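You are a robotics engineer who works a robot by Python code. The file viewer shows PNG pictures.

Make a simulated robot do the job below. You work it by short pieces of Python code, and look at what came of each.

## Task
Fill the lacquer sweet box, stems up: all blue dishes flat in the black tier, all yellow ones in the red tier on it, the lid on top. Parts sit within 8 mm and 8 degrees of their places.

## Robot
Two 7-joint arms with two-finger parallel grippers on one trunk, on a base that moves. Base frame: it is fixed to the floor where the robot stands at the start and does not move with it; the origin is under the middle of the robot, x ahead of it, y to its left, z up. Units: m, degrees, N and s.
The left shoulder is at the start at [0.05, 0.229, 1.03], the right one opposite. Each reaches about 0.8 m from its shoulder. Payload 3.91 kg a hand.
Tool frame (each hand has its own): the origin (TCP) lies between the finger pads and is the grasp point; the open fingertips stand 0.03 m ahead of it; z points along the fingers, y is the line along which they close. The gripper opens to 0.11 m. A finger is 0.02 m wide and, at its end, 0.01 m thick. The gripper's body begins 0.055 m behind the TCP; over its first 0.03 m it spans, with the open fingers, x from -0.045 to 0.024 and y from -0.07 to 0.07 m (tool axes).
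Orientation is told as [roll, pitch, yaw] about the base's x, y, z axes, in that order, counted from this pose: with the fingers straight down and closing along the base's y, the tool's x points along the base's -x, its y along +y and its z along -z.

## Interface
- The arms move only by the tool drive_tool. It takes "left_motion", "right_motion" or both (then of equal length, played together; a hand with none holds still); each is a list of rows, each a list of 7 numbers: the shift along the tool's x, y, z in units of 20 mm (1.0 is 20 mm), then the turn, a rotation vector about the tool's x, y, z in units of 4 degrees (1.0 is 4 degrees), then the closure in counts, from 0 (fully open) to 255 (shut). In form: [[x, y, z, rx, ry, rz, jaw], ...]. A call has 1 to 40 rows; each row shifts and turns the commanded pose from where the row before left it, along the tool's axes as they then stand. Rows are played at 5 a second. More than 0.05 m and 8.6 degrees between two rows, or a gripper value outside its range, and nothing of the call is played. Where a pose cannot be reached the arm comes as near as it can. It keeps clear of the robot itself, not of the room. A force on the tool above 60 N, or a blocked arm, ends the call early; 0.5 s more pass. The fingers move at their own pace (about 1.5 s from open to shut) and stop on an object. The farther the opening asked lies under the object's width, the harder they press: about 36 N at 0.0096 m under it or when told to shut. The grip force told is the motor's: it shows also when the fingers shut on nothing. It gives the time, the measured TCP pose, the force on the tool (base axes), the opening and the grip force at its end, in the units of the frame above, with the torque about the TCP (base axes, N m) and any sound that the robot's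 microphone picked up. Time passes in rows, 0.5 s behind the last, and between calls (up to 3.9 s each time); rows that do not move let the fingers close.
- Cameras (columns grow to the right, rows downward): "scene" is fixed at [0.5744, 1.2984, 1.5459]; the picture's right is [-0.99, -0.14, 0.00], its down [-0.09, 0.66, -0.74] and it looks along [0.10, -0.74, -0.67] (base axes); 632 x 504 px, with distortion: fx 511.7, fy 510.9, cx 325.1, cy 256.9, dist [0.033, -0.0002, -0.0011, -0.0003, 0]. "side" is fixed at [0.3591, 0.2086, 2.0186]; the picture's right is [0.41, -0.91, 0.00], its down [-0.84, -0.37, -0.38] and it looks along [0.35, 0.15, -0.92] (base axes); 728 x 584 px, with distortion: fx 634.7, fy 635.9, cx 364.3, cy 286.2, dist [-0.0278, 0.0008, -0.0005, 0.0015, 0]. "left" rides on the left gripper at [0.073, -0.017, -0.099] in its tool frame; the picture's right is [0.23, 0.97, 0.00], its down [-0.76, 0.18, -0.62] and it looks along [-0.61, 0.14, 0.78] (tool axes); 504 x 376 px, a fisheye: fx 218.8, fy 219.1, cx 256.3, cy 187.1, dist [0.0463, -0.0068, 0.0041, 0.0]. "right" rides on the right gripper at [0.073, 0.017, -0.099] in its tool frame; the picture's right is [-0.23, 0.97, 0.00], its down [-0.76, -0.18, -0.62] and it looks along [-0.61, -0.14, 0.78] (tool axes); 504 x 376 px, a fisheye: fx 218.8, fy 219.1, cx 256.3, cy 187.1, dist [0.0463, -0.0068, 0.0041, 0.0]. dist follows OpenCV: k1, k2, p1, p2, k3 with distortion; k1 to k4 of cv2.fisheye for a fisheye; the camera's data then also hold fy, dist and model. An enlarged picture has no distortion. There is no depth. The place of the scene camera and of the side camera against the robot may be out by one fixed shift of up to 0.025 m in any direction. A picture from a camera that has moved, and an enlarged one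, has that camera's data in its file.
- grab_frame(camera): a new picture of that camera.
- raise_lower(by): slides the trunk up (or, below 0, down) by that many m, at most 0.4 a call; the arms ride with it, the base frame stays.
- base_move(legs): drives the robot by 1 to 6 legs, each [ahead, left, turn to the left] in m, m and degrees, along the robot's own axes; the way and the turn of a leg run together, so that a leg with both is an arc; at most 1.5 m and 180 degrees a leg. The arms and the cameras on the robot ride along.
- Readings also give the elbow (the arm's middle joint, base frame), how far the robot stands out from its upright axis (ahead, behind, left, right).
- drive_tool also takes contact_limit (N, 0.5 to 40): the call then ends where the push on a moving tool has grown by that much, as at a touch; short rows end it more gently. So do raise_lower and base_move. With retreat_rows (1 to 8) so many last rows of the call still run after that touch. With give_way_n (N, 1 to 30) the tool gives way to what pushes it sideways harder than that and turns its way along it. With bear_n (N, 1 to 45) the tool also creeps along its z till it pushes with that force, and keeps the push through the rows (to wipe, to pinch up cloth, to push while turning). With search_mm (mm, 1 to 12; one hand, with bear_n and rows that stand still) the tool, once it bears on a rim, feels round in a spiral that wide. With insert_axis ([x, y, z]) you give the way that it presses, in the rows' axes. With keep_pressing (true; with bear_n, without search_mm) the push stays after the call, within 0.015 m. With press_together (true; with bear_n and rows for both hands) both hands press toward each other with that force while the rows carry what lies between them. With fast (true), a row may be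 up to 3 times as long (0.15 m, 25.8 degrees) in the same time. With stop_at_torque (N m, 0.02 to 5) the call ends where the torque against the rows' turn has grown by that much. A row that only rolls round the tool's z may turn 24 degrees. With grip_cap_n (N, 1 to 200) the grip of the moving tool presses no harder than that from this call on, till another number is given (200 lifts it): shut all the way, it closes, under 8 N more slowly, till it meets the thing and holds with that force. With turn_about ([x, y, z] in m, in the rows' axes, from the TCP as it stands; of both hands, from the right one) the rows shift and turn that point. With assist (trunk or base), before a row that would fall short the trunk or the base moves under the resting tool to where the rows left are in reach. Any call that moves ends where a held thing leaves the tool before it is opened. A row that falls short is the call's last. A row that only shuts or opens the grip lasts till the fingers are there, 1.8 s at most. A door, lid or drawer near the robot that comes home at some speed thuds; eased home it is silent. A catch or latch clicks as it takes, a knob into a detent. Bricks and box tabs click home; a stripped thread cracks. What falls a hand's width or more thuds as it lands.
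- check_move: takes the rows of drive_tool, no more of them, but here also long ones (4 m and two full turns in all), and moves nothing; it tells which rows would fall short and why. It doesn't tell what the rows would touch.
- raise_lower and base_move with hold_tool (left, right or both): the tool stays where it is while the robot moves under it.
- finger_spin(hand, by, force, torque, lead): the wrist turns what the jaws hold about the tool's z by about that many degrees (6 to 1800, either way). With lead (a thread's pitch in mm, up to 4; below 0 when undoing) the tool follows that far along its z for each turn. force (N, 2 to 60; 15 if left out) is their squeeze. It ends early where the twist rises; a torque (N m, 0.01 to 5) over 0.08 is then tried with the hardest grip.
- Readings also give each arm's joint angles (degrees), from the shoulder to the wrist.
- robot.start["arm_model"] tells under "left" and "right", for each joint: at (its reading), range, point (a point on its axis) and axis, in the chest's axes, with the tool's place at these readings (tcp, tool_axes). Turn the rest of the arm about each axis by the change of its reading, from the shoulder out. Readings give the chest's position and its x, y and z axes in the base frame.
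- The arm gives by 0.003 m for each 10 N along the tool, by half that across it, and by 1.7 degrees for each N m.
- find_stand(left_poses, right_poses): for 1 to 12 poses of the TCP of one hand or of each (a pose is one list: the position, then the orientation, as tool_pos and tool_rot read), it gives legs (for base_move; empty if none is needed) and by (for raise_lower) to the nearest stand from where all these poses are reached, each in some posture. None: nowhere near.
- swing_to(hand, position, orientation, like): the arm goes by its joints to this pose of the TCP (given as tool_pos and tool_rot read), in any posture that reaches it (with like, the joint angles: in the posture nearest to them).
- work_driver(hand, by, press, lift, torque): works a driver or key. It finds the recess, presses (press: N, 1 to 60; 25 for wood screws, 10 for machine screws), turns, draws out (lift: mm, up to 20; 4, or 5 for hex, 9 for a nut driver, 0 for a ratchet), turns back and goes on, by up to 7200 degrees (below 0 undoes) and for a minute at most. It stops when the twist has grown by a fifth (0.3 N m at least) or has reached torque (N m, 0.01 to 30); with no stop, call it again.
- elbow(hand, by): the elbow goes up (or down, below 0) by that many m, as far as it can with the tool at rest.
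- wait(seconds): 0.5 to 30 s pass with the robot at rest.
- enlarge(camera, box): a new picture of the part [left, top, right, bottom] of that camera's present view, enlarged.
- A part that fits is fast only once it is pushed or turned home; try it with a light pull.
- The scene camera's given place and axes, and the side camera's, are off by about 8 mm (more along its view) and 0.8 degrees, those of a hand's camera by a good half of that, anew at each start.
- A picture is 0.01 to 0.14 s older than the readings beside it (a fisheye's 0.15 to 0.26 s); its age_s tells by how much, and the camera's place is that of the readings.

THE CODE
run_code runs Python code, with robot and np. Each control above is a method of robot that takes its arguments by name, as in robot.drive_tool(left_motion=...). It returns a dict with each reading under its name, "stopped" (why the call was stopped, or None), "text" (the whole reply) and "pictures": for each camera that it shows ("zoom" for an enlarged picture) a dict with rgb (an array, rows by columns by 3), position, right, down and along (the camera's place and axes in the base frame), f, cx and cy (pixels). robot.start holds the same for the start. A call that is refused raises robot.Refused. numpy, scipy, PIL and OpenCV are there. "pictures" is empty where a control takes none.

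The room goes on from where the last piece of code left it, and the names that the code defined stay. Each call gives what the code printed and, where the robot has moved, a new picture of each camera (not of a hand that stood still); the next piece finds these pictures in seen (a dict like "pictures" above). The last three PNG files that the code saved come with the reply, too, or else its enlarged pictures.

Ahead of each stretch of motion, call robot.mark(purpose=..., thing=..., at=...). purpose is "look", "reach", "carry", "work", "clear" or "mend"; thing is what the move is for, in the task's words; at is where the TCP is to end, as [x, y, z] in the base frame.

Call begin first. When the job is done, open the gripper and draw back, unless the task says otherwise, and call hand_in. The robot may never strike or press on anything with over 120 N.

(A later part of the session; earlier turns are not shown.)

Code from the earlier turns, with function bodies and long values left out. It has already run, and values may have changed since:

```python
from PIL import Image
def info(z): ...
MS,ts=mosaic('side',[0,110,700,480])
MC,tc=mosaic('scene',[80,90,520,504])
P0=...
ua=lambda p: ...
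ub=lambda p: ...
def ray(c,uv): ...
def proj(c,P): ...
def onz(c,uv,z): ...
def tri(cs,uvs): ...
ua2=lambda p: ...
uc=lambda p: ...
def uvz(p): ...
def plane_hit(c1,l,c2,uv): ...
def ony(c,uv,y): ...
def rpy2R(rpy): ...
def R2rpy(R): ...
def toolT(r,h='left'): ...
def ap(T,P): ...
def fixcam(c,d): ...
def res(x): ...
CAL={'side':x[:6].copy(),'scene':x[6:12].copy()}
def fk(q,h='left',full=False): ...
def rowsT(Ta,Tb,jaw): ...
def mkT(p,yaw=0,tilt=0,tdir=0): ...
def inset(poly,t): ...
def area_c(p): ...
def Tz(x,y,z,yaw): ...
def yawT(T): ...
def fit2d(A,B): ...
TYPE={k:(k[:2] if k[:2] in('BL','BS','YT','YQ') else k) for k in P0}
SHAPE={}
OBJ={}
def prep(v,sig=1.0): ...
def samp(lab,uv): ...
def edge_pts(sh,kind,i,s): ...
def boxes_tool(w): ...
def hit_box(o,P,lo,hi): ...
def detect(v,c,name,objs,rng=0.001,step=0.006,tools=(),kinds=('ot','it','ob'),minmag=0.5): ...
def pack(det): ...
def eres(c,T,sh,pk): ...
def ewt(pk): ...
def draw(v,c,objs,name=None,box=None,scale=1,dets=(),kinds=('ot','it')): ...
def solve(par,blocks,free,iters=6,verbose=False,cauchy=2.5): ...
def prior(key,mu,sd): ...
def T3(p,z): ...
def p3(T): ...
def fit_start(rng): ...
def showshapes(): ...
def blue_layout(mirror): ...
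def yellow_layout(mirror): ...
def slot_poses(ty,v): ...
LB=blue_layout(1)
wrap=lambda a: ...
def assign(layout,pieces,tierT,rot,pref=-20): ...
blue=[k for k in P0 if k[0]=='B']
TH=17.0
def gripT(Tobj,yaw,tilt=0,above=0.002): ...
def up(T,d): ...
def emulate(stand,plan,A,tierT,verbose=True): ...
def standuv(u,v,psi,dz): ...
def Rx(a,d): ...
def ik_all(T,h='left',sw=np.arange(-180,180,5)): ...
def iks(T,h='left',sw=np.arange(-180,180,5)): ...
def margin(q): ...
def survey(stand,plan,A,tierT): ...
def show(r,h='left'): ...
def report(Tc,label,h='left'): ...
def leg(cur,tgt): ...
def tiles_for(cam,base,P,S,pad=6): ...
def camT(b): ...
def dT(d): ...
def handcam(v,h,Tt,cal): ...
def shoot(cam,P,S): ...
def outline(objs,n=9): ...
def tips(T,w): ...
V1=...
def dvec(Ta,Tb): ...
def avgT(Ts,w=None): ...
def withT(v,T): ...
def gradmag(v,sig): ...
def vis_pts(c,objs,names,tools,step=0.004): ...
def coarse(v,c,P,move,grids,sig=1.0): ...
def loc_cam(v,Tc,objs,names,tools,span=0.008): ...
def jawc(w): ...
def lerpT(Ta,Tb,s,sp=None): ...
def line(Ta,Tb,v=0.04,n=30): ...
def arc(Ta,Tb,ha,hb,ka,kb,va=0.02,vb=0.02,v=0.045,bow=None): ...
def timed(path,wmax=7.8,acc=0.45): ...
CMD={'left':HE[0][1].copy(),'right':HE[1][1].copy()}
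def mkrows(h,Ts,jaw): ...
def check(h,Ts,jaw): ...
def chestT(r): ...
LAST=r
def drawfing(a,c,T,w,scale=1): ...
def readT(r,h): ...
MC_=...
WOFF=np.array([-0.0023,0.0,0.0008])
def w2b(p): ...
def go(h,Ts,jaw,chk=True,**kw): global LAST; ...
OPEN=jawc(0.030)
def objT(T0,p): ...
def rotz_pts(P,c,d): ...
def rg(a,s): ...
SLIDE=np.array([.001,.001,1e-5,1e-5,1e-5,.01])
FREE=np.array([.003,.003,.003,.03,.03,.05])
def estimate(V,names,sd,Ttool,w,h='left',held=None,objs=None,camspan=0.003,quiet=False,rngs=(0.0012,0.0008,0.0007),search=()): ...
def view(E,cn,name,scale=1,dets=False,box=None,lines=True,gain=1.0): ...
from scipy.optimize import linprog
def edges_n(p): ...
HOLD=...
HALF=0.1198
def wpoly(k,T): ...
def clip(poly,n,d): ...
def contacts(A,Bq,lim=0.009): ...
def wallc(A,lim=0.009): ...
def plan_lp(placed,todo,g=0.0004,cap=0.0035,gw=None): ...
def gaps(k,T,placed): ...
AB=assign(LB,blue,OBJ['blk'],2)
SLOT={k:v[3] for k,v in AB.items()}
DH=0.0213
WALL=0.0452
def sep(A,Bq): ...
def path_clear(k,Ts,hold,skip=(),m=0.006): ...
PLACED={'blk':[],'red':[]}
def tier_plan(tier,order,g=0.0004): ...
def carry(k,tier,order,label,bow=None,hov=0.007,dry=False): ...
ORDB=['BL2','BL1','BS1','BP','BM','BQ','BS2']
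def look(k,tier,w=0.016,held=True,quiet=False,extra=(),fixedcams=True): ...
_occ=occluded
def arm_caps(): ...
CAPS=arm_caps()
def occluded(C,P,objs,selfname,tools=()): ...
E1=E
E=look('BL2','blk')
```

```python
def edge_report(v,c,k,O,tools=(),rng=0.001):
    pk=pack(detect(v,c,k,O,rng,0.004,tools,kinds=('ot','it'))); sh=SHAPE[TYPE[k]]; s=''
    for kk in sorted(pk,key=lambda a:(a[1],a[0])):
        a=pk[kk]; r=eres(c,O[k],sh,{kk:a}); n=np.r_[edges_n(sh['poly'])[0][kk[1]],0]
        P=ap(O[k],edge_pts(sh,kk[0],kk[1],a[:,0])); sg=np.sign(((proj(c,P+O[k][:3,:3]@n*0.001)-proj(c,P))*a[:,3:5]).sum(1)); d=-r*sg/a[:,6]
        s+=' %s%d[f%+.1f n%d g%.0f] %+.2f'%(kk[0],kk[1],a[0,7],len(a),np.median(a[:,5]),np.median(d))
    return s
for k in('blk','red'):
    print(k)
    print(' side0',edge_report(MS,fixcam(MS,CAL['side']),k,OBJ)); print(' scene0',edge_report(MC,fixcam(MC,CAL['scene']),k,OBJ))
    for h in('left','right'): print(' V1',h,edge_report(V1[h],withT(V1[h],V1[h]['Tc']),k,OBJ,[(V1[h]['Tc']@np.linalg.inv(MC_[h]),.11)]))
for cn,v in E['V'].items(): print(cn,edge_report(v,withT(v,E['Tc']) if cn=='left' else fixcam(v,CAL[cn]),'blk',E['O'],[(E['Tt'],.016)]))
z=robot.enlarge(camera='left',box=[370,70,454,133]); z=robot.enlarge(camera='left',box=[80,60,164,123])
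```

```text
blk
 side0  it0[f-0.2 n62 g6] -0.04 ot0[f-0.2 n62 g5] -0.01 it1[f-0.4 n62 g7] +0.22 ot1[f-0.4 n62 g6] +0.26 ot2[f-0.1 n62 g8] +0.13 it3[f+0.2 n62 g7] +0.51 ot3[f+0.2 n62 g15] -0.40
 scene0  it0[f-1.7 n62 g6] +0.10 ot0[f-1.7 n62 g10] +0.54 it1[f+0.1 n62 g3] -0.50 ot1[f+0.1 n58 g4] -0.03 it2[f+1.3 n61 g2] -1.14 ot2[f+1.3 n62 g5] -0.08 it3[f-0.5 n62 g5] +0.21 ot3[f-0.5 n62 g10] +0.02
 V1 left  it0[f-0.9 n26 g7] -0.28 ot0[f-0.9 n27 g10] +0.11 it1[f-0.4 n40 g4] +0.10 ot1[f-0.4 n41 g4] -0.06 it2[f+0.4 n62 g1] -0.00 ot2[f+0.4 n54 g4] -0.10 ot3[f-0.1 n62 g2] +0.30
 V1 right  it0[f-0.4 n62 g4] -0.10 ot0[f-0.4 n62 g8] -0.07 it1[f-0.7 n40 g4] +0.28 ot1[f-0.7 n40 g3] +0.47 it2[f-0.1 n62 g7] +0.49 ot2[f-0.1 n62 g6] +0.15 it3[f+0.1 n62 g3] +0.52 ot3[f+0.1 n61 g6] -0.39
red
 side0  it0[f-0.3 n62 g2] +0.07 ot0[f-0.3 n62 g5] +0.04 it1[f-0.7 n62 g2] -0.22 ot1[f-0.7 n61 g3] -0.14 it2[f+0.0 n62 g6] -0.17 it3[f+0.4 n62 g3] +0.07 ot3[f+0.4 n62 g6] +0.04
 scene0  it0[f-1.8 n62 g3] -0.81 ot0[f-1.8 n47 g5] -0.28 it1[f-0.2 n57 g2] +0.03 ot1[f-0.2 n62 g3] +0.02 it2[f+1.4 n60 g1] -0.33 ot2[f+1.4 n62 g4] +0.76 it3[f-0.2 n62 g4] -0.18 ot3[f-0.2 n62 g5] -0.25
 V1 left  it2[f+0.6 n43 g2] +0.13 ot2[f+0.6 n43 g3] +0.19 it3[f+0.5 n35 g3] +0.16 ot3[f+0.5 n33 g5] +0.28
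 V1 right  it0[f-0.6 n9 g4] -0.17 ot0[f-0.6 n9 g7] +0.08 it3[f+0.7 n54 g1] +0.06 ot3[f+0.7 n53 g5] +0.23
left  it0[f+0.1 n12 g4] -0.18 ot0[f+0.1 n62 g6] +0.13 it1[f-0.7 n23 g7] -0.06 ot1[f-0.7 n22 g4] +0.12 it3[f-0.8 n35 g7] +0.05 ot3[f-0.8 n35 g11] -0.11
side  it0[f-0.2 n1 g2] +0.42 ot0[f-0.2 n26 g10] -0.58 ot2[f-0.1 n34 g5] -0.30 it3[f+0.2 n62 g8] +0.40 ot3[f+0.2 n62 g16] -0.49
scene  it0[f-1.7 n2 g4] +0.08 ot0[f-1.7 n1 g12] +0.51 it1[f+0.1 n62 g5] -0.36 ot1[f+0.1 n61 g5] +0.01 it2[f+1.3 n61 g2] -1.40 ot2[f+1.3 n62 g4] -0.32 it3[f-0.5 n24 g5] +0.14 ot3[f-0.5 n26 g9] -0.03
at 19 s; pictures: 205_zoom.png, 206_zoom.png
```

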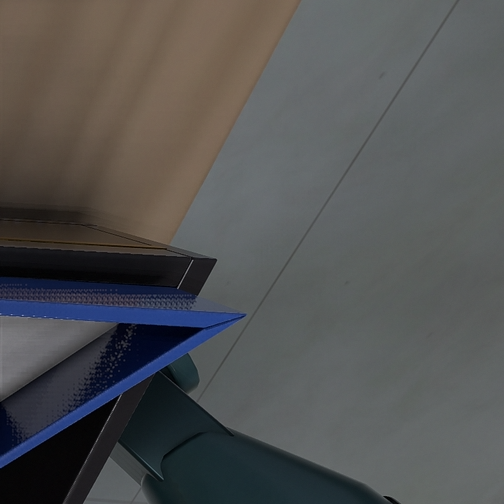

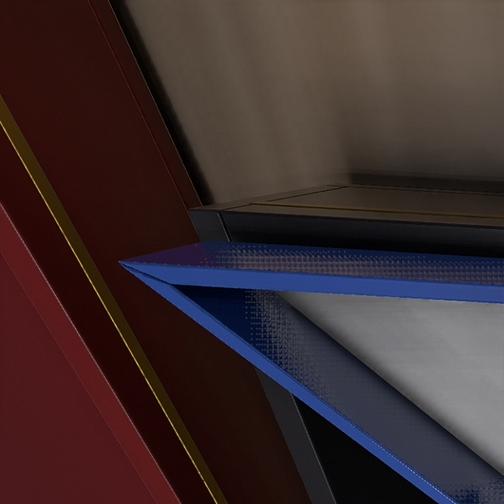

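```python
def accept(E,k,tier,held=True):
    global HOLD
    CMD[E['h']]=E['Tt'].copy()
    for m in E['names']: OBJ[m]=E['O'][m]
    if held: HOLD=np.linalg.inv(E['Tt'])@E['O'][k]
    Ti=np.linalg.inv(OBJ[tier]); pl={m:Ti@OBJ[m] for m in PLACED[tier] if m!=k}; Tl=Ti@OBJ[k]
    print('  ',k,'underside above floor %.1f'%((Tl[2,3]-DH+WALL)*1000),'tilt',np.degrees(Tl[:2,2]).round(2),'gaps',gaps(k,Tl,pl))
_look=look
def look(*a,**kw):
    global CAPS
    CAPS=arm_caps(); E=_look(*a,**kw); Image.fromarray(E['V']['left']['rgb'][::2,::2]).save('a.png'); return E
accept(E,'BL2','blk')
o,pl=tier_plan('blk',ORDB); print(gaps('BL2',o['BL2'][1],pl),gaps('BL2',o['BL2'][0],pl))
Tt=up(OBJ['blk']@o['BL2'][1],DH+0.0025)@np.linalg.inv(HOLD); print((Tt-CMD['left'])[:3,3]*1000)
r=go('left',[lerpT(CMD['left'],Tt,0.5),Tt],255)
E=look('BL2','blk'); accept(E,'BL2','blk')
```

```text
BL2 underside above floor 51.1 tilt [0.04 0.14] gaps {'wall': [5.2, -0.4, -0.6, -1.8]}
{'wall': [2.4, 2.4, 2.4, 2.4]} {'wall': [2.7, 2.1, 0.4, 0.4]}
[-4.0136  2.3247 -3.3917]
t 19.2 stopped None | left [0.7329, 0.2123, 0.9134] [0.0, 0.0, 99.5] F [-0.4, -0.3, -2.5] M [-0.01, 0.03, 0.0] w 0.0154 22.7
   q [67.6, 8.1, -70.0, 69.3, -116.7, 96.6, -8.7] elbow [0.6255, 0.4898, 1.0772] chest [0.2278, 0.3404, 1.1892] base [0.2303, 0.3387, -15.9]
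    ["left joints allow a turn about the tool's z of: [160.0, -200.0]"]
   rows 2 meas-cmd mm [-2.5  1.5  2. ] deg [-0.03 -0.14  0.21]
tool-cmd mm [0.48 1.18 0.95] deg [-0.11 -0.18  0.18] med 0.51
   BL2 d [0.66 1.19 0.86][-0.1  -0.05  0.23]  left n212 0.06mm side n119 0.06mm scene n111 0.20mm
   blk d [-0.13  0.3   0.  ][0.   0.   0.04]  left n239 0.13mm side n187 0.50mm scene n251 0.33mm
   BL2 underside above floor 48.6 tilt [-0.02  0.12] gaps {'wall': [3.6, 1.2, 2.6, 3.4]}
at 19 s; pictures: scene, left, side, a.png
```

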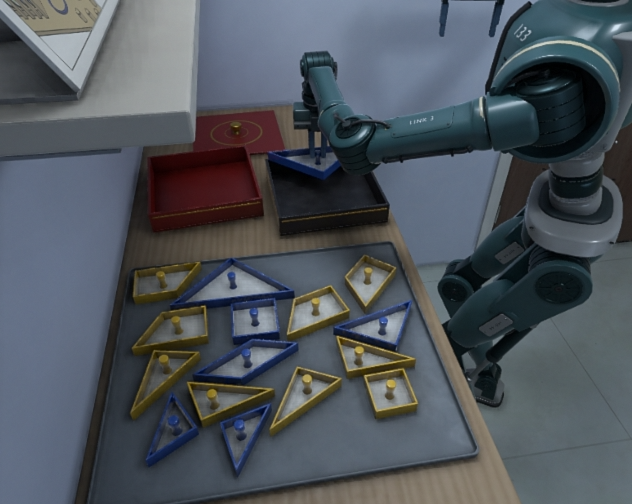

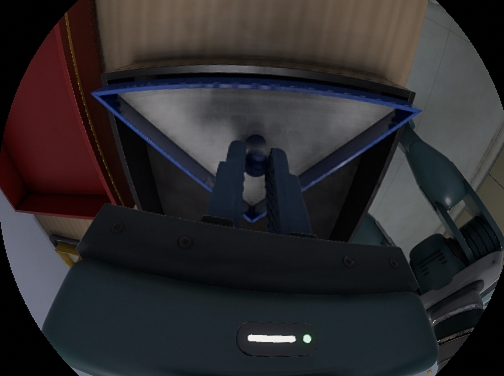

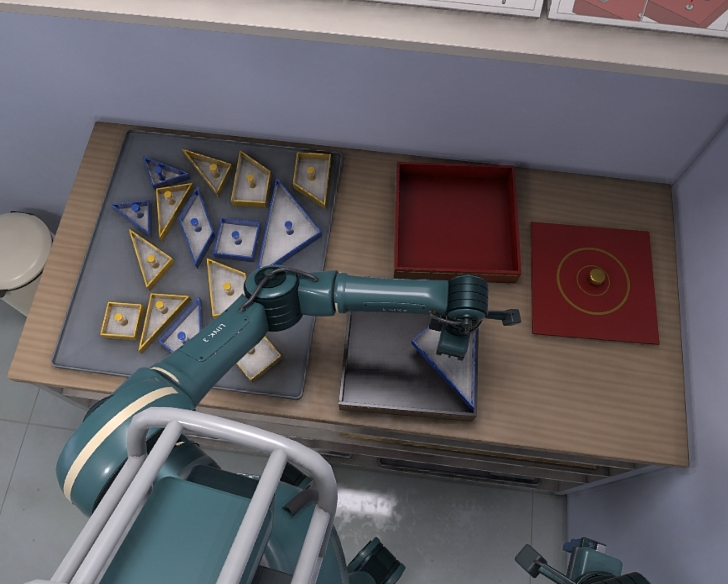

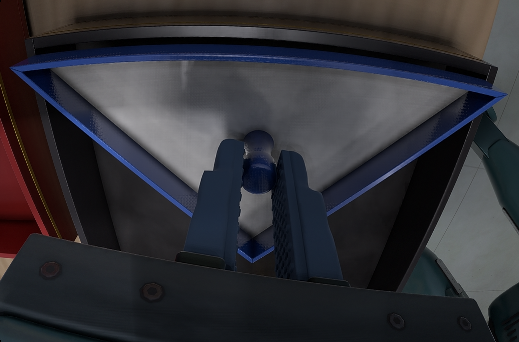

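```python
r=robot.wait(seconds=1.0); LAST=r; show(r)
E=look('BL2','blk'); accept(E,'BL2','blk')
```

```text
t 20.2 stopped None | left [0.733, 0.2123, 0.9133] [0.1, 0.0, 99.5] F [0.2, 0.4, -1.9] M [0.0, 0.01, -0.01] w 0.0154 23.2
   q [67.6, 8.1, -70.0, 69.3, -116.7, 96.6, -8.8] elbow [0.622, 0.4884, 1.0751] chest [0.2277, 0.3403, 1.1892] base [0.2303, 0.3387, -15.9]
tool-cmd mm [-0.85  0.68 -0.31] deg [-0.09  0.1   0.  ] med 0.43
   BL2 d [-0.93  0.56 -0.21][-0.07  0.04 -0.02]  left n213 0.06mm side n121 0.07mm scene n108 0.06mm
   blk d [ 0.18 -0.41  0.01][ 0.   -0.   -0.03]  left n241 0.13mm side n189 0.41mm scene n290 0.23mm
   BL2 underside above floor 48.3 tilt [0.04 0.17] gaps {'wall': [2.9, 1.9, 3.8, 4.7]}
at 20 s; pictures: scene, side, a.png
```

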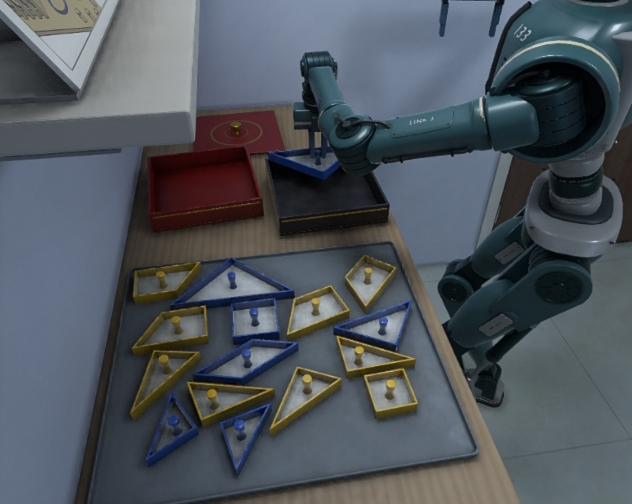

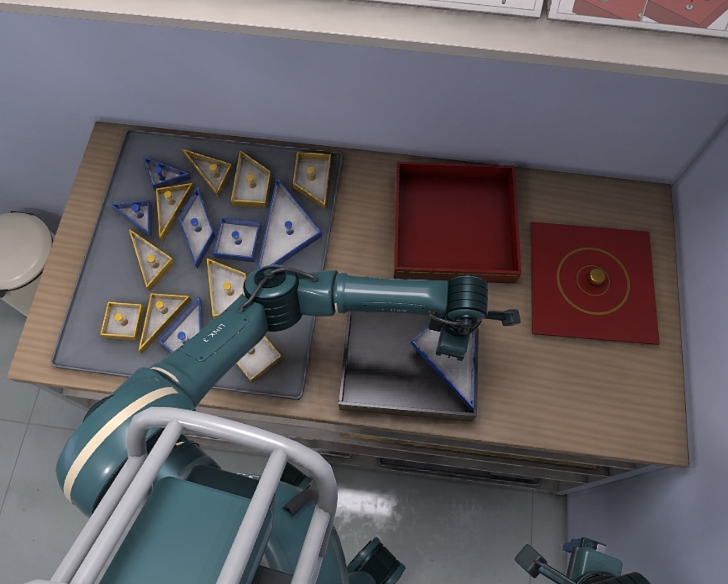

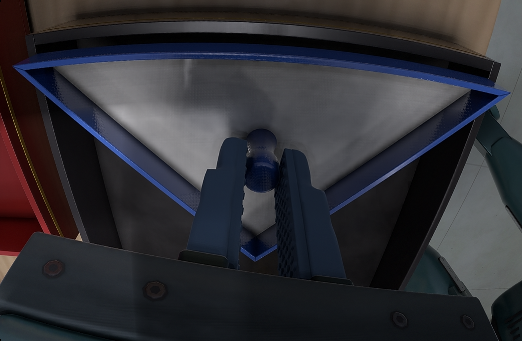

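```python
def lower(k,tier,order,label,g=0.0005,stop_above=0.0012,slide=True,limit=4):
    o,pl=tier_plan(tier,order,g); Tfin,Tins,room=o[k]; Hi=np.linalg.inv(HOLD); zf=-WALL+DH
    lev=lambda T,z: OBJ[tier]@Tz(T[0,3],T[1,3],z,yawT(T))@Hi
    z0=(np.linalg.inv(OBJ[tier])@OBJ[k])[2,3]
    print('room',round(room*1000,2),'corr mm',((lev(Tins,z0)-CMD['left'])[:3,3]*1000).round(1),'final gaps',gaps(k,Tfin,pl))
    Ts=[lev(Tins,z0-0.001)]; zs=zf+0.006
    n=int(np.ceil((z0-0.001-zs)/0.005)); Ts+=[lev(Tins,z) for z in np.linspace(z0-0.001,zs,n+1)[1:]]
    if slide: Ts+=[lerpT(lev(Tins,zs),lev(Tfin,zf+stop_above),s) for s in(0.6,1.0)]
    robot.mark(purpose='carry',thing=label,at=w2b(lev(Tfin,zf)[:3,3]))
    return go('left',Ts+[Ts[-1]]*2,255,contact_limit=limit)
r=lower('BL2','blk',ORDB,'big blue triangle dish',stop_above=0.002,g=0.0008)
E=look('BL2','blk'); accept(E,'BL2','blk')
```

```text
room 2.39 corr mm [ 0.3 -1.9 -0. ] final gaps {'wall': [2.5, 2.3, 0.8, 0.8]}
t 23.2 stopped None | left [0.7334, 0.2112, 0.867] [0.1, -0.5, 99.4] F [-0.8, -0.1, -2.3] M [-0.02, -0.02, 0.0] w 0.0154 23.3
   q [64.4, 6.8, -72.6, 64.9, -118.8, 91.6, -10.5] elbow [0.6156, 0.4851, 1.0639] chest [0.2277, 0.3403, 1.1892] base [0.2303, 0.3387, -15.9]
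    ["left joints allow a turn about the tool's z of: [160.0, -200.0]"]
   rows 14 meas-cmd mm [-2.6  2.   1.3] deg [0.48 0.11 0.13]
tool-cmd mm [-1.22  1.62 -0.18] deg [0.55 0.16 0.15] med 0.43
   BL2 d [-1.31  1.98 -0.25][0.54 0.11 0.1 ]  left n162 0.07mm side n115 0.10mm scene n130 0.07mm
   blk d [-0.05  0.09  0.01][ 0.   -0.    0.06]  left n217 0.14mm side n201 0.40mm scene n325 0.26mm
   BL2 underside above floor 1.7 tilt [-0.07 -0.54] gaps {'wall': [1.9, 2.9, 2.9, 3.1]}
at 23 s; pictures: scene, left, side, a.png
```

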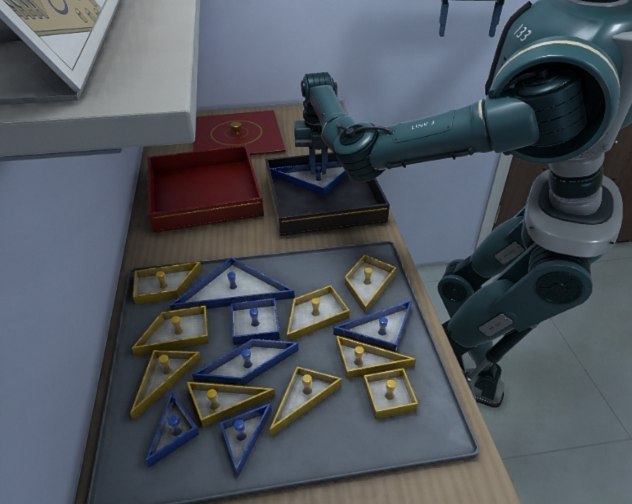

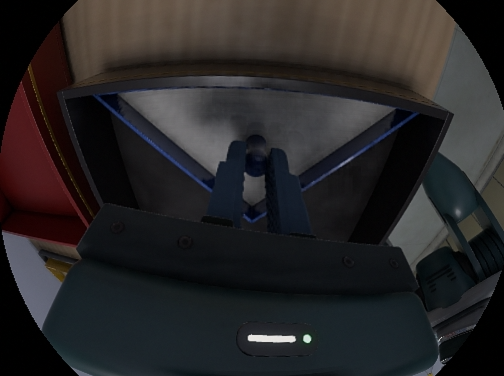

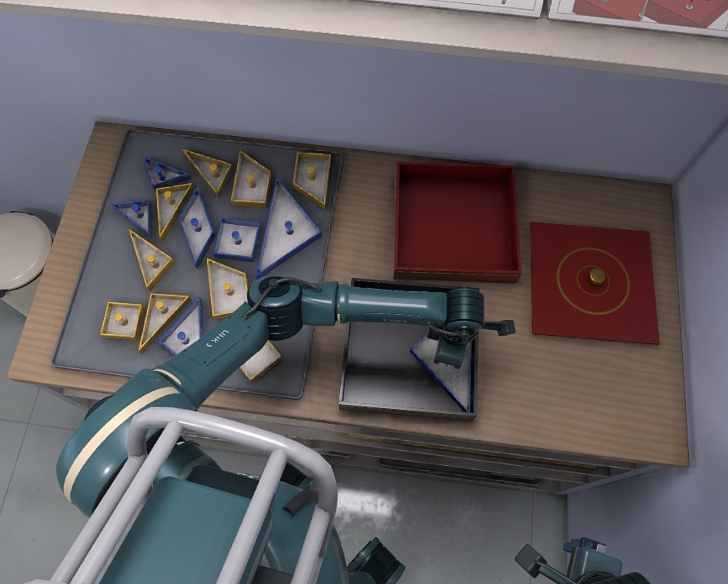

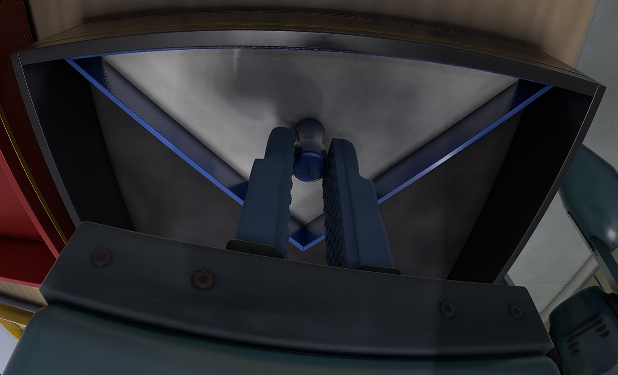

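```python
def seat(k,tier,order,label,g=0.0004,press=0.0006):
    o,pl=tier_plan(tier,order,g); Tfin=o[k][0]; Hi=np.linalg.inv(HOLD); zf=-WALL+DH
    lev=lambda T,z: OBJ[tier]@Tz(T[0,3],T[1,3],z,yawT(T))@Hi
    print('corr mm',((lev(Tfin,zf)-CMD['left'])[:3,3]*1000).round(1))
    Ts=[lev(Tfin,zf+0.0008),lev(Tfin,zf-press)]
    robot.mark(purpose='carry',thing=label,at=w2b(lev(Tfin,zf)[:3,3]))
    return go('left',Ts+[Ts[-1]]*2,255,contact_limit=8)
r=seat('BL2','blk',ORDB,'big blue triangle dish')
E=look('BL2','blk'); accept(E,'BL2','blk')
```

```text
corr mm [ 1.6 -1.9 -1.7]
t 24.2 stopped None | left [0.7358, 0.2082, 0.8663] [0.1, 0.1, 99.6] F [0.5, 0.6, 2.0] M [0.08, -0.05, 0.01] w 0.0154 23.3
   q [64.4, 6.6, -72.5, 64.3, -118.8, 90.8, -11.0] elbow [0.6176, 0.4856, 1.0594] chest [0.2274, 0.3404, 1.1893] base [0.2303, 0.3387, -15.9]
    ["left joints allow a turn about the tool's z of: [160.0, -200.0]"]
   rows 4 meas-cmd mm [-0.6 -0.8  3.1] deg [-0.13 -0.05  0.23]
tool-cmd mm [0.56 0.12 1.77] deg [-0.13 -0.01  0.06] med 0.38
   BL2 d [0.53 0.18 1.71][ 0.19  0.05 -0.06]  left n103 0.10mm side n114 0.10mm scene n136 0.12mm
   blk d [ 0.04 -0.13  0.01][ 0. -0. -0.]  left n213 0.09mm side n200 0.40mm scene n332 0.16mm
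   BL2 underside above floor 1.1 tilt [-0.02 -0.2 ] gaps {'wall': [3.2, 1.6, 0.7, 0.4]}
at 24 s; pictures: scene, side, a.png
```

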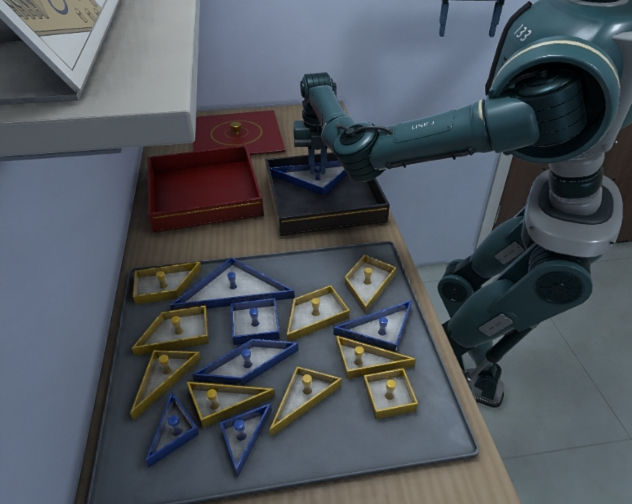

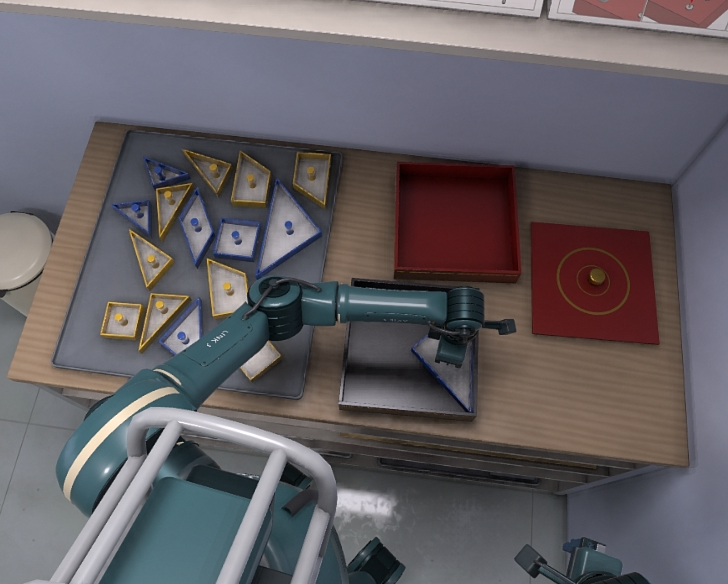

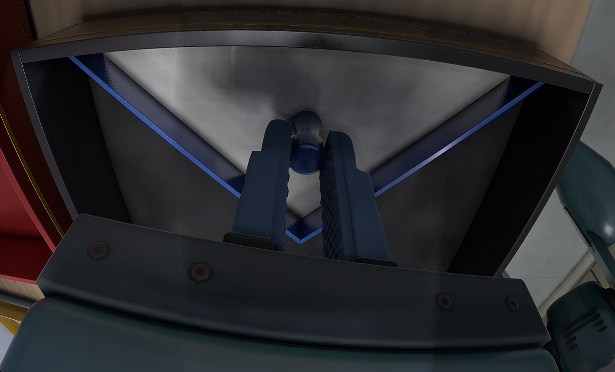

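```python
DH=0.022; WALL=0.0449
for t in SHAPE:
    if t!='tier': SHAPE[t]['h']=DH
PLACED['blk'].append('BL2'); OBJ['BL2']=Tz(OBJ['BL2'][0,3],OBJ['BL2'][1,3],OBJ['blk'][2,3]-WALL+DH,yawT(OBJ['BL2']))
CMD['left'][2,3]-=0.0011
def toolyaw(T): y=T[:3,1]; return float((np.degrees(np.arctan2(y[1],y[0]))-90-TH)%360)
def tip_clear(Ts,skip=()):
    """least height of the fingertips over tiers and stems near them, away from the vertical ends"""
    worst=(1,None); a=ap(Ts[0],[0,0,.03])[0]; b=ap(Ts[-1],[0,0,.03])[0]
    for T in Ts:
        p=ap(T,[0,0,.03])[0]
        if min(np.linalg.norm((p-a)[:2]),np.linalg.norm((p-b)[:2]))<0.002: continue
        P=ap(T,[[-.012,-.028,.03],[.012,-.028,.03],[.012,.028,.03],[-.012,.028,.03]]); zb=P[:,2].min(); P=P[:,:2]
        if area_c(P)[0]<0: P=P[::-1]
        for j,Tj in OBJ.items():
            if sep(P,wpoly(j,Tj))<0.005: worst=min(worst,(zb-Tj[2,3]-(0.016 if SHAPE[TYPE[j]]['stem'] else 0),j))
    return round(float(worst[0]),4),worst[1]
def fetch(k,phi,tilt,label,prev=None,relw=0.026,bow=None,dry=False,bias=(0,0,0),above=0.002,ha=0.038):
    G=gripT(OBJ[k],TH+phi,tilt,above); Gc=G.copy(); Gc[:3,3]+=bias; T0=CMD['left']; dz=T0[2,3]+ha-(Gc[2,3]+0.03)
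    Ts=timed(arc(T0,Gc,ha,0.030,0.03,max(dz,0)+0.03,va=0.02,vb=0.014,bow=bow)); tc=tip_clear(Ts); print(k,'rows',len(Ts),'tip clear',tc); assert tc[0]>0.008
    jw=[jawc(relw) if np.linalg.norm((T-T0)[:3,3])<0.03 else OPEN for T in Ts]
    if dry: print(check('left',Ts,jw)); return
    t=check('left',Ts,jw); assert 'short' not in t,t
    if prev:
        robot.mark(purpose='clear',thing=prev,at=w2b(T0[:3,3]))
        go('left',[T0],jawc(relw),chk=False)
    robot.mark(purpose='reach',thing=label,at=w2b(G[:3,3]))
    r=go('left',Ts+[Gc,Gc],jw+[OPEN,255],chk=False)
    return r
def look_tray(k,n=4,w=0.016):
    global CAPS
    CAPS=arm_caps()
    rest=[m for m in P0 if m!=k and m not in PLACED['blk']+PLACED['red']]; cam=(CMD['left']@MC_['left'])[:3,3]
    rest=sorted(rest,key=lambda m:np.linalg.norm((OBJ[m][:3,3]-cam)[:2]))[:n]; nm=[k]+rest; Pn=outline({m:OBJ[m] for m in nm})
    V={'left':shoot('left',Pn,3),'side':shoot('side',Pn,5),'scene':shoot('scene',Pn,5)}; sd={m:SLIDE for m in rest}; sd[k]=FREE
    E=estimate(V,nm,sd,CMD['left'],w,held=k,camspan=0.004); Image.fromarray(V['left']['rgb'][::2,::2]).save('a.png'); return E
def take(E,k):
    global HOLD
    CMD['left']=E['Tt'].copy()
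    for m in E['names']: OBJ[m]=E['O'][m]
    HOLD=np.linalg.inv(E['Tt'])@OBJ[k]; print('in hand',(HOLD[:3,3]*1000).round(2))
print(toolyaw(CMD['left']))
r=fetch('BL1',82,0,'second big blue triangle dish',prev='big blue triangle dish')
E=look_tray('BL1')
```

```text
82.4303938315378
BL1 rows 16 tip clear (0.0218, 'BL1')
t 25.6 stopped None | left [0.7358, 0.2084, 0.8665] [0.1, 0.1, 99.6] F [-0.9, -0.9, -1.1] M [-0.01, 0.0, 0.01] w 0.0263 0.0
   q [64.4, 6.7, -72.5, 64.5, -118.8, 90.8, -10.9] elbow [0.6138, 0.4855, 1.061] chest [0.2276, 0.3403, 1.1893] base [0.2303, 0.3387, -15.9]
    ["left joints allow a turn about the tool's z of: [160.0, -200.0]"]
   rows 1 meas-cmd mm [-1.2 -0.7  2.7] deg [-0.01 -0.04  0.17]
t 30.1 stopped None | left [0.8499, 0.6076, 0.857] [-0.2, -0.1, 98.8] F [0.5, 0.1, -0.1] M [0.08, 0.02, 0.03] w 0.0155 22.8
   q [58.2, 52.1, -63.0, 65.7, -107.8, 83.1, -54.8] elbow [0.5746, 0.7205, 1.0891] chest [0.2281, 0.3398, 1.1898] base [0.2303, 0.3387, -15.9]
    ["left joints allow a turn about the tool's z of: [110.0, -230.0]"]
   rows 18 meas-cmd mm [-0.4 -0.3 -1.3] deg [ 0.13 -0.18 -0.2 ]
tool-cmd mm [-1.33 -1.16 -0.34] deg [ 0.   -0.09 -0.11] med 0.21
   BL1 d [-1.17 -0.25  0.06][-0.   -0.03 -0.01]  left n94 0.05mm side n156 0.04mm scene n237 0.13mm
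   YQ2 d [ 0.   -0.03 -0.  ][-0.   -0.   -0.04]  left n147 0.06mm side n79 0.05mm scene n164 0.12mm
   BQ d [ 0.04 -0.01 -0.  ][-0.    0.    0.02]  left n1 0.01mm side n72 0.05mm scene n118 0.05mm
   YQ1 d [ 0.05 -0.04 -0.  ][0. 0. 0.]  scene n180 0.05mm
   YQ3 d [ 0.03 -0.02 -0.  ][-0.    0.    0.02]  left n60 0.07mm side n180 0.02mm scene n180 0.08mm
at 30 s; pictures: scene, left, side, a.png
```

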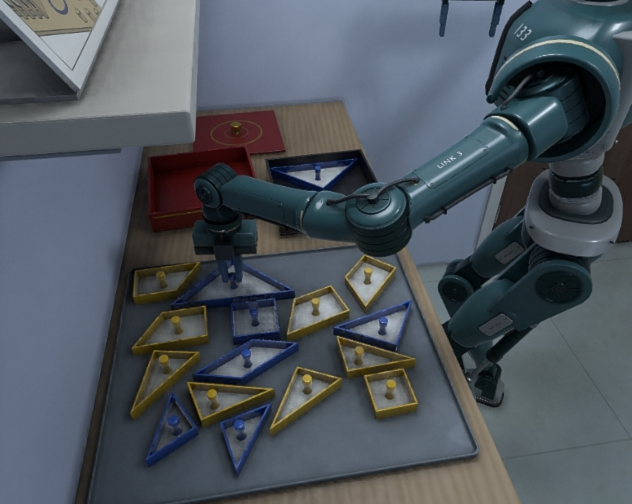

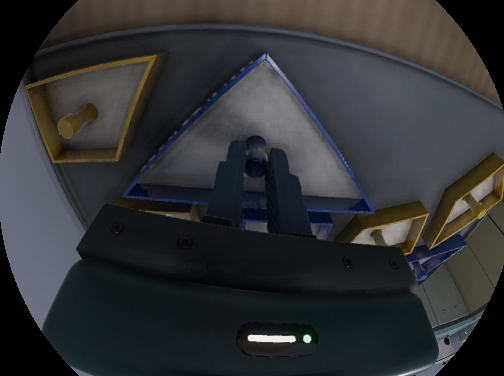

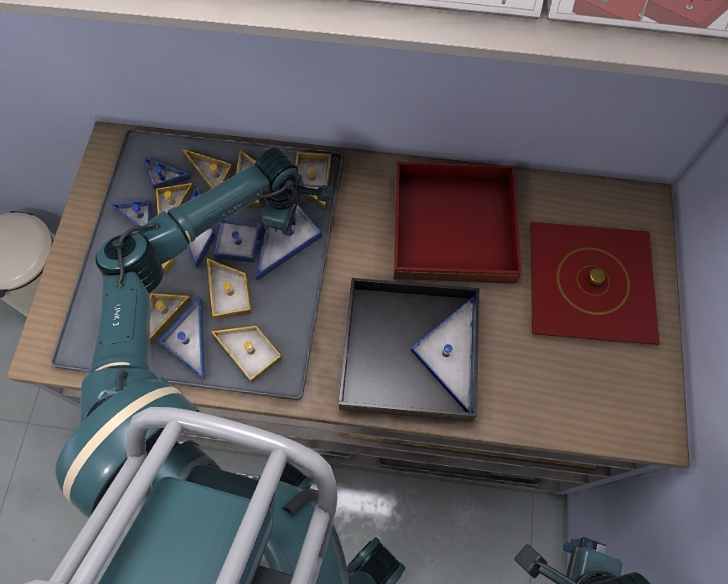

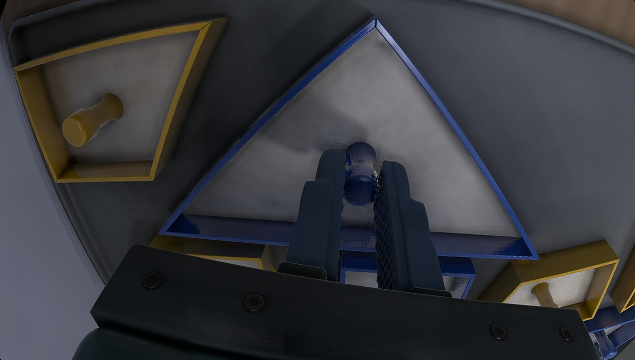

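```python
def survey_tier(tier,quiet=False):
    global CAPS
    CAPS=arm_caps(); nm=[tier]+PLACED[tier]; Pn=outline({m:OBJ[m] for m in nm})
    V={'side':shoot('side',Pn,5),'scene':shoot('scene',Pn,5)}
    E=estimate(V,nm,{m:SLIDE*np.array([1,1,1 if m==tier else 50,1,1,1]) for m in nm},CMD['left'],0.016,quiet=quiet)
    for m in nm: OBJ[m]=E['O'][m]
    Ti=np.linalg.inv(OBJ[tier]); pl={m:Ti@OBJ[m] for m in PLACED[tier]}
    for m in pl: print('    ',m,'z %.1f'%((pl[m][2,3]-DH+WALL)*1000),gaps(m,pl[m],pl))
    return E
def carry(k,tier,order,label,bow=None,hov=0.004,dry=False,bias=(-0.0014,-0.0011,0.0007)):
    o,pl=tier_plan(tier,order); Th=up(OBJ[tier]@o[k][1],DH+hov); Tt=Th@np.linalg.inv(HOLD); Tt[:3,3]+=bias
    dz=Tt[2,3]-CMD['left'][2,3]
    Ts=timed(arc(CMD['left'],Tt,0.042,0.022,dz+0.005,0.02,va=0.022,vb=0.011,bow=bow))
    pc=path_clear(k,Ts[:-2],HOLD); print(k,'room',{m:round(float(v[2])*1000,2) for m,v in o.items()},'rows',len(Ts),'clear',pc)
    assert pc[0]>0.005
    if dry: print(check('left',Ts,255)); return
    robot.mark(purpose='carry',thing=label,at=w2b(up(Tt,-hov-WALL)[:3,3]))
    return go('left',Ts+[Tt]*2,255)
take(E,'BL1'); survey_tier('blk')
r=carry('BL1','blk',ORDB,'second big blue triangle dish')
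E=look('BL1','blk'); accept(E,'BL1','blk')
```

```text
in hand [-0.88 -0.25 31.6 ]
tool-cmd mm [ 0. -0.  0.] deg [ 0.  0. -0.] med 0.29
   blk d [0.16 0.12 0.  ][-0.   -0.    0.01]  side n434 0.19mm scene n172 0.13mm
   BL2 d [-0.08  0.34  0.31][-0.    0.    0.08]  side n279 0.09mm scene n98 0.12mm
     BL2 z 0.3 {'wall': [3.1, 1.7, 0.8, 0.9]}
BL1 room {'BL1': 1.99, 'BS1': 3.5, 'BP': 3.5, 'BM': 1.91, 'BQ': 1.91, 'BS2': 1.91} rows 18 clear (0.0233, 'blk')
t 34.2 stopped None | left [0.6474, 0.2546, 0.9118] [-0.2, 0.0, -168.8] F [-0.7, -0.2, -2.4] M [0.01, 0.03, -0.01] w 0.0154 23.1
   q [64.9, 19.2, -74.9, 97.2, -113.0, 98.8, 100.3] elbow [0.6239, 0.5514, 1.0684] chest [0.2284, 0.3405, 1.1876] base [0.2303, 0.3387, -15.9]
    ["left joints allow a turn about the tool's z of: [270.0, -80.0]"]
   rows 20 meas-cmd mm [ 0.2  2.  -2.1] deg [ 0.14  0.03 -0.05]
tool-cmd mm [ 1.81  2.1  -2.12] deg [-0.08 -0.19 -0.07] med 0.36
   BL1 d [ 2.13  2.08 -1.17][ 0.28 -1.17 -0.12]  left n95 0.05mm side n160 0.12mm
   blk d [-0.14  0.03  0.  ][ 0.    0.   -0.06]  left n179 0.06mm side n303 0.21mm scene n262 0.27mm
   BL2 d [-0.2  -0.02  0.  ][0.   0.   0.02]  left n111 0.13mm side n91 0.13mm scene n101 0.10mm
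   BL1 underside above floor 48.4 tilt [-1.2   0.12] gaps {'wall': [3.2, 3.0, 3.4, 1.4], 'BL2': [1.5, 2.1]}
at 34 s; pictures: scene, left, side, a.png
```

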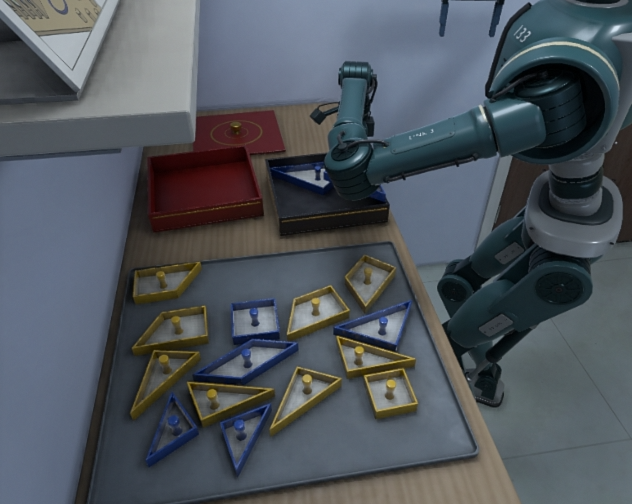

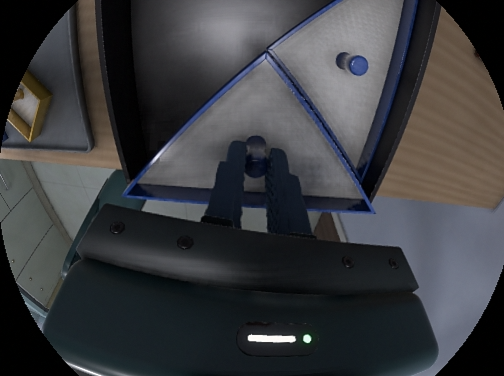

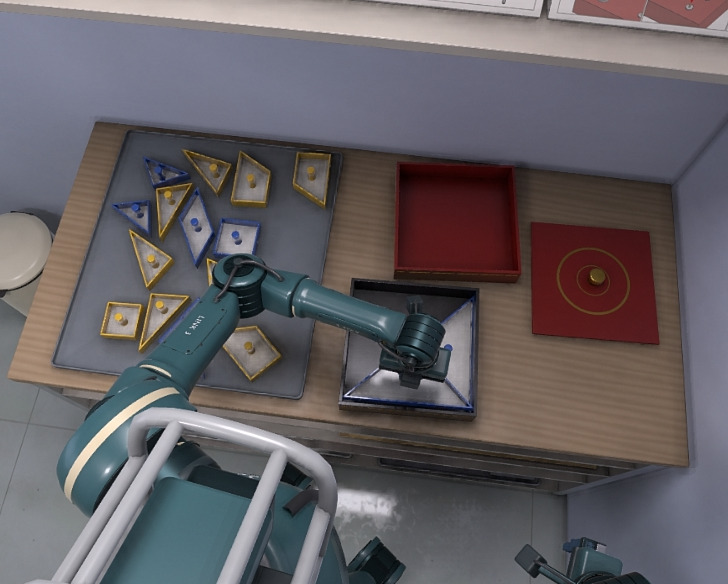

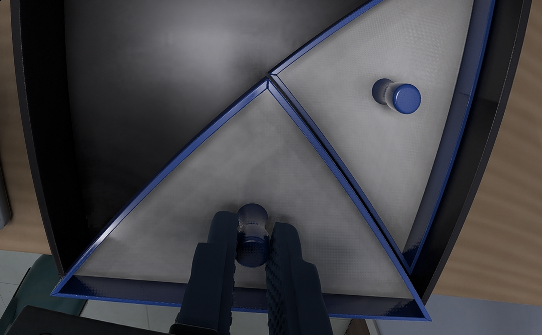

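```python
view(E,'left','a.png',1.2,True,lines=False,gain=1.5); view(E,'side','b.png',1.5,True,lines=False,gain=1.3)
for cn,v in E['V'].items(): print(cn,edge_report(v,withT(v,E['Tc']) if cn=='left' else fixcam(v,CAL[cn]),'BL1',E['O'],[(E['Tt'],.016)]))
print(HOLD[:3,3]*1000,np.degrees(HOLD[:2,2]))
```

```text
left  it0[f+0.1 n41 g8] -0.03 it1[f-1.0 n30 g5] +0.02 ot1[f-1.0 n24 g8] -0.04
side  it0[f-0.2 n11 g7] -0.15 ot0[f-0.2 n13 g10] -0.01 it1[f+0.2 n58 g8] +0.02 ot1[f+0.2 n58 g11] -0.12 it2[f-0.2 n9 g6] -0.34 ot2[f-0.2 n11 g10] -0.01
scene 
[-0.6541 -0.2311 30.6474] [-1.0266  0.1074]
at 34 s; pictures: a.png, b.png
```

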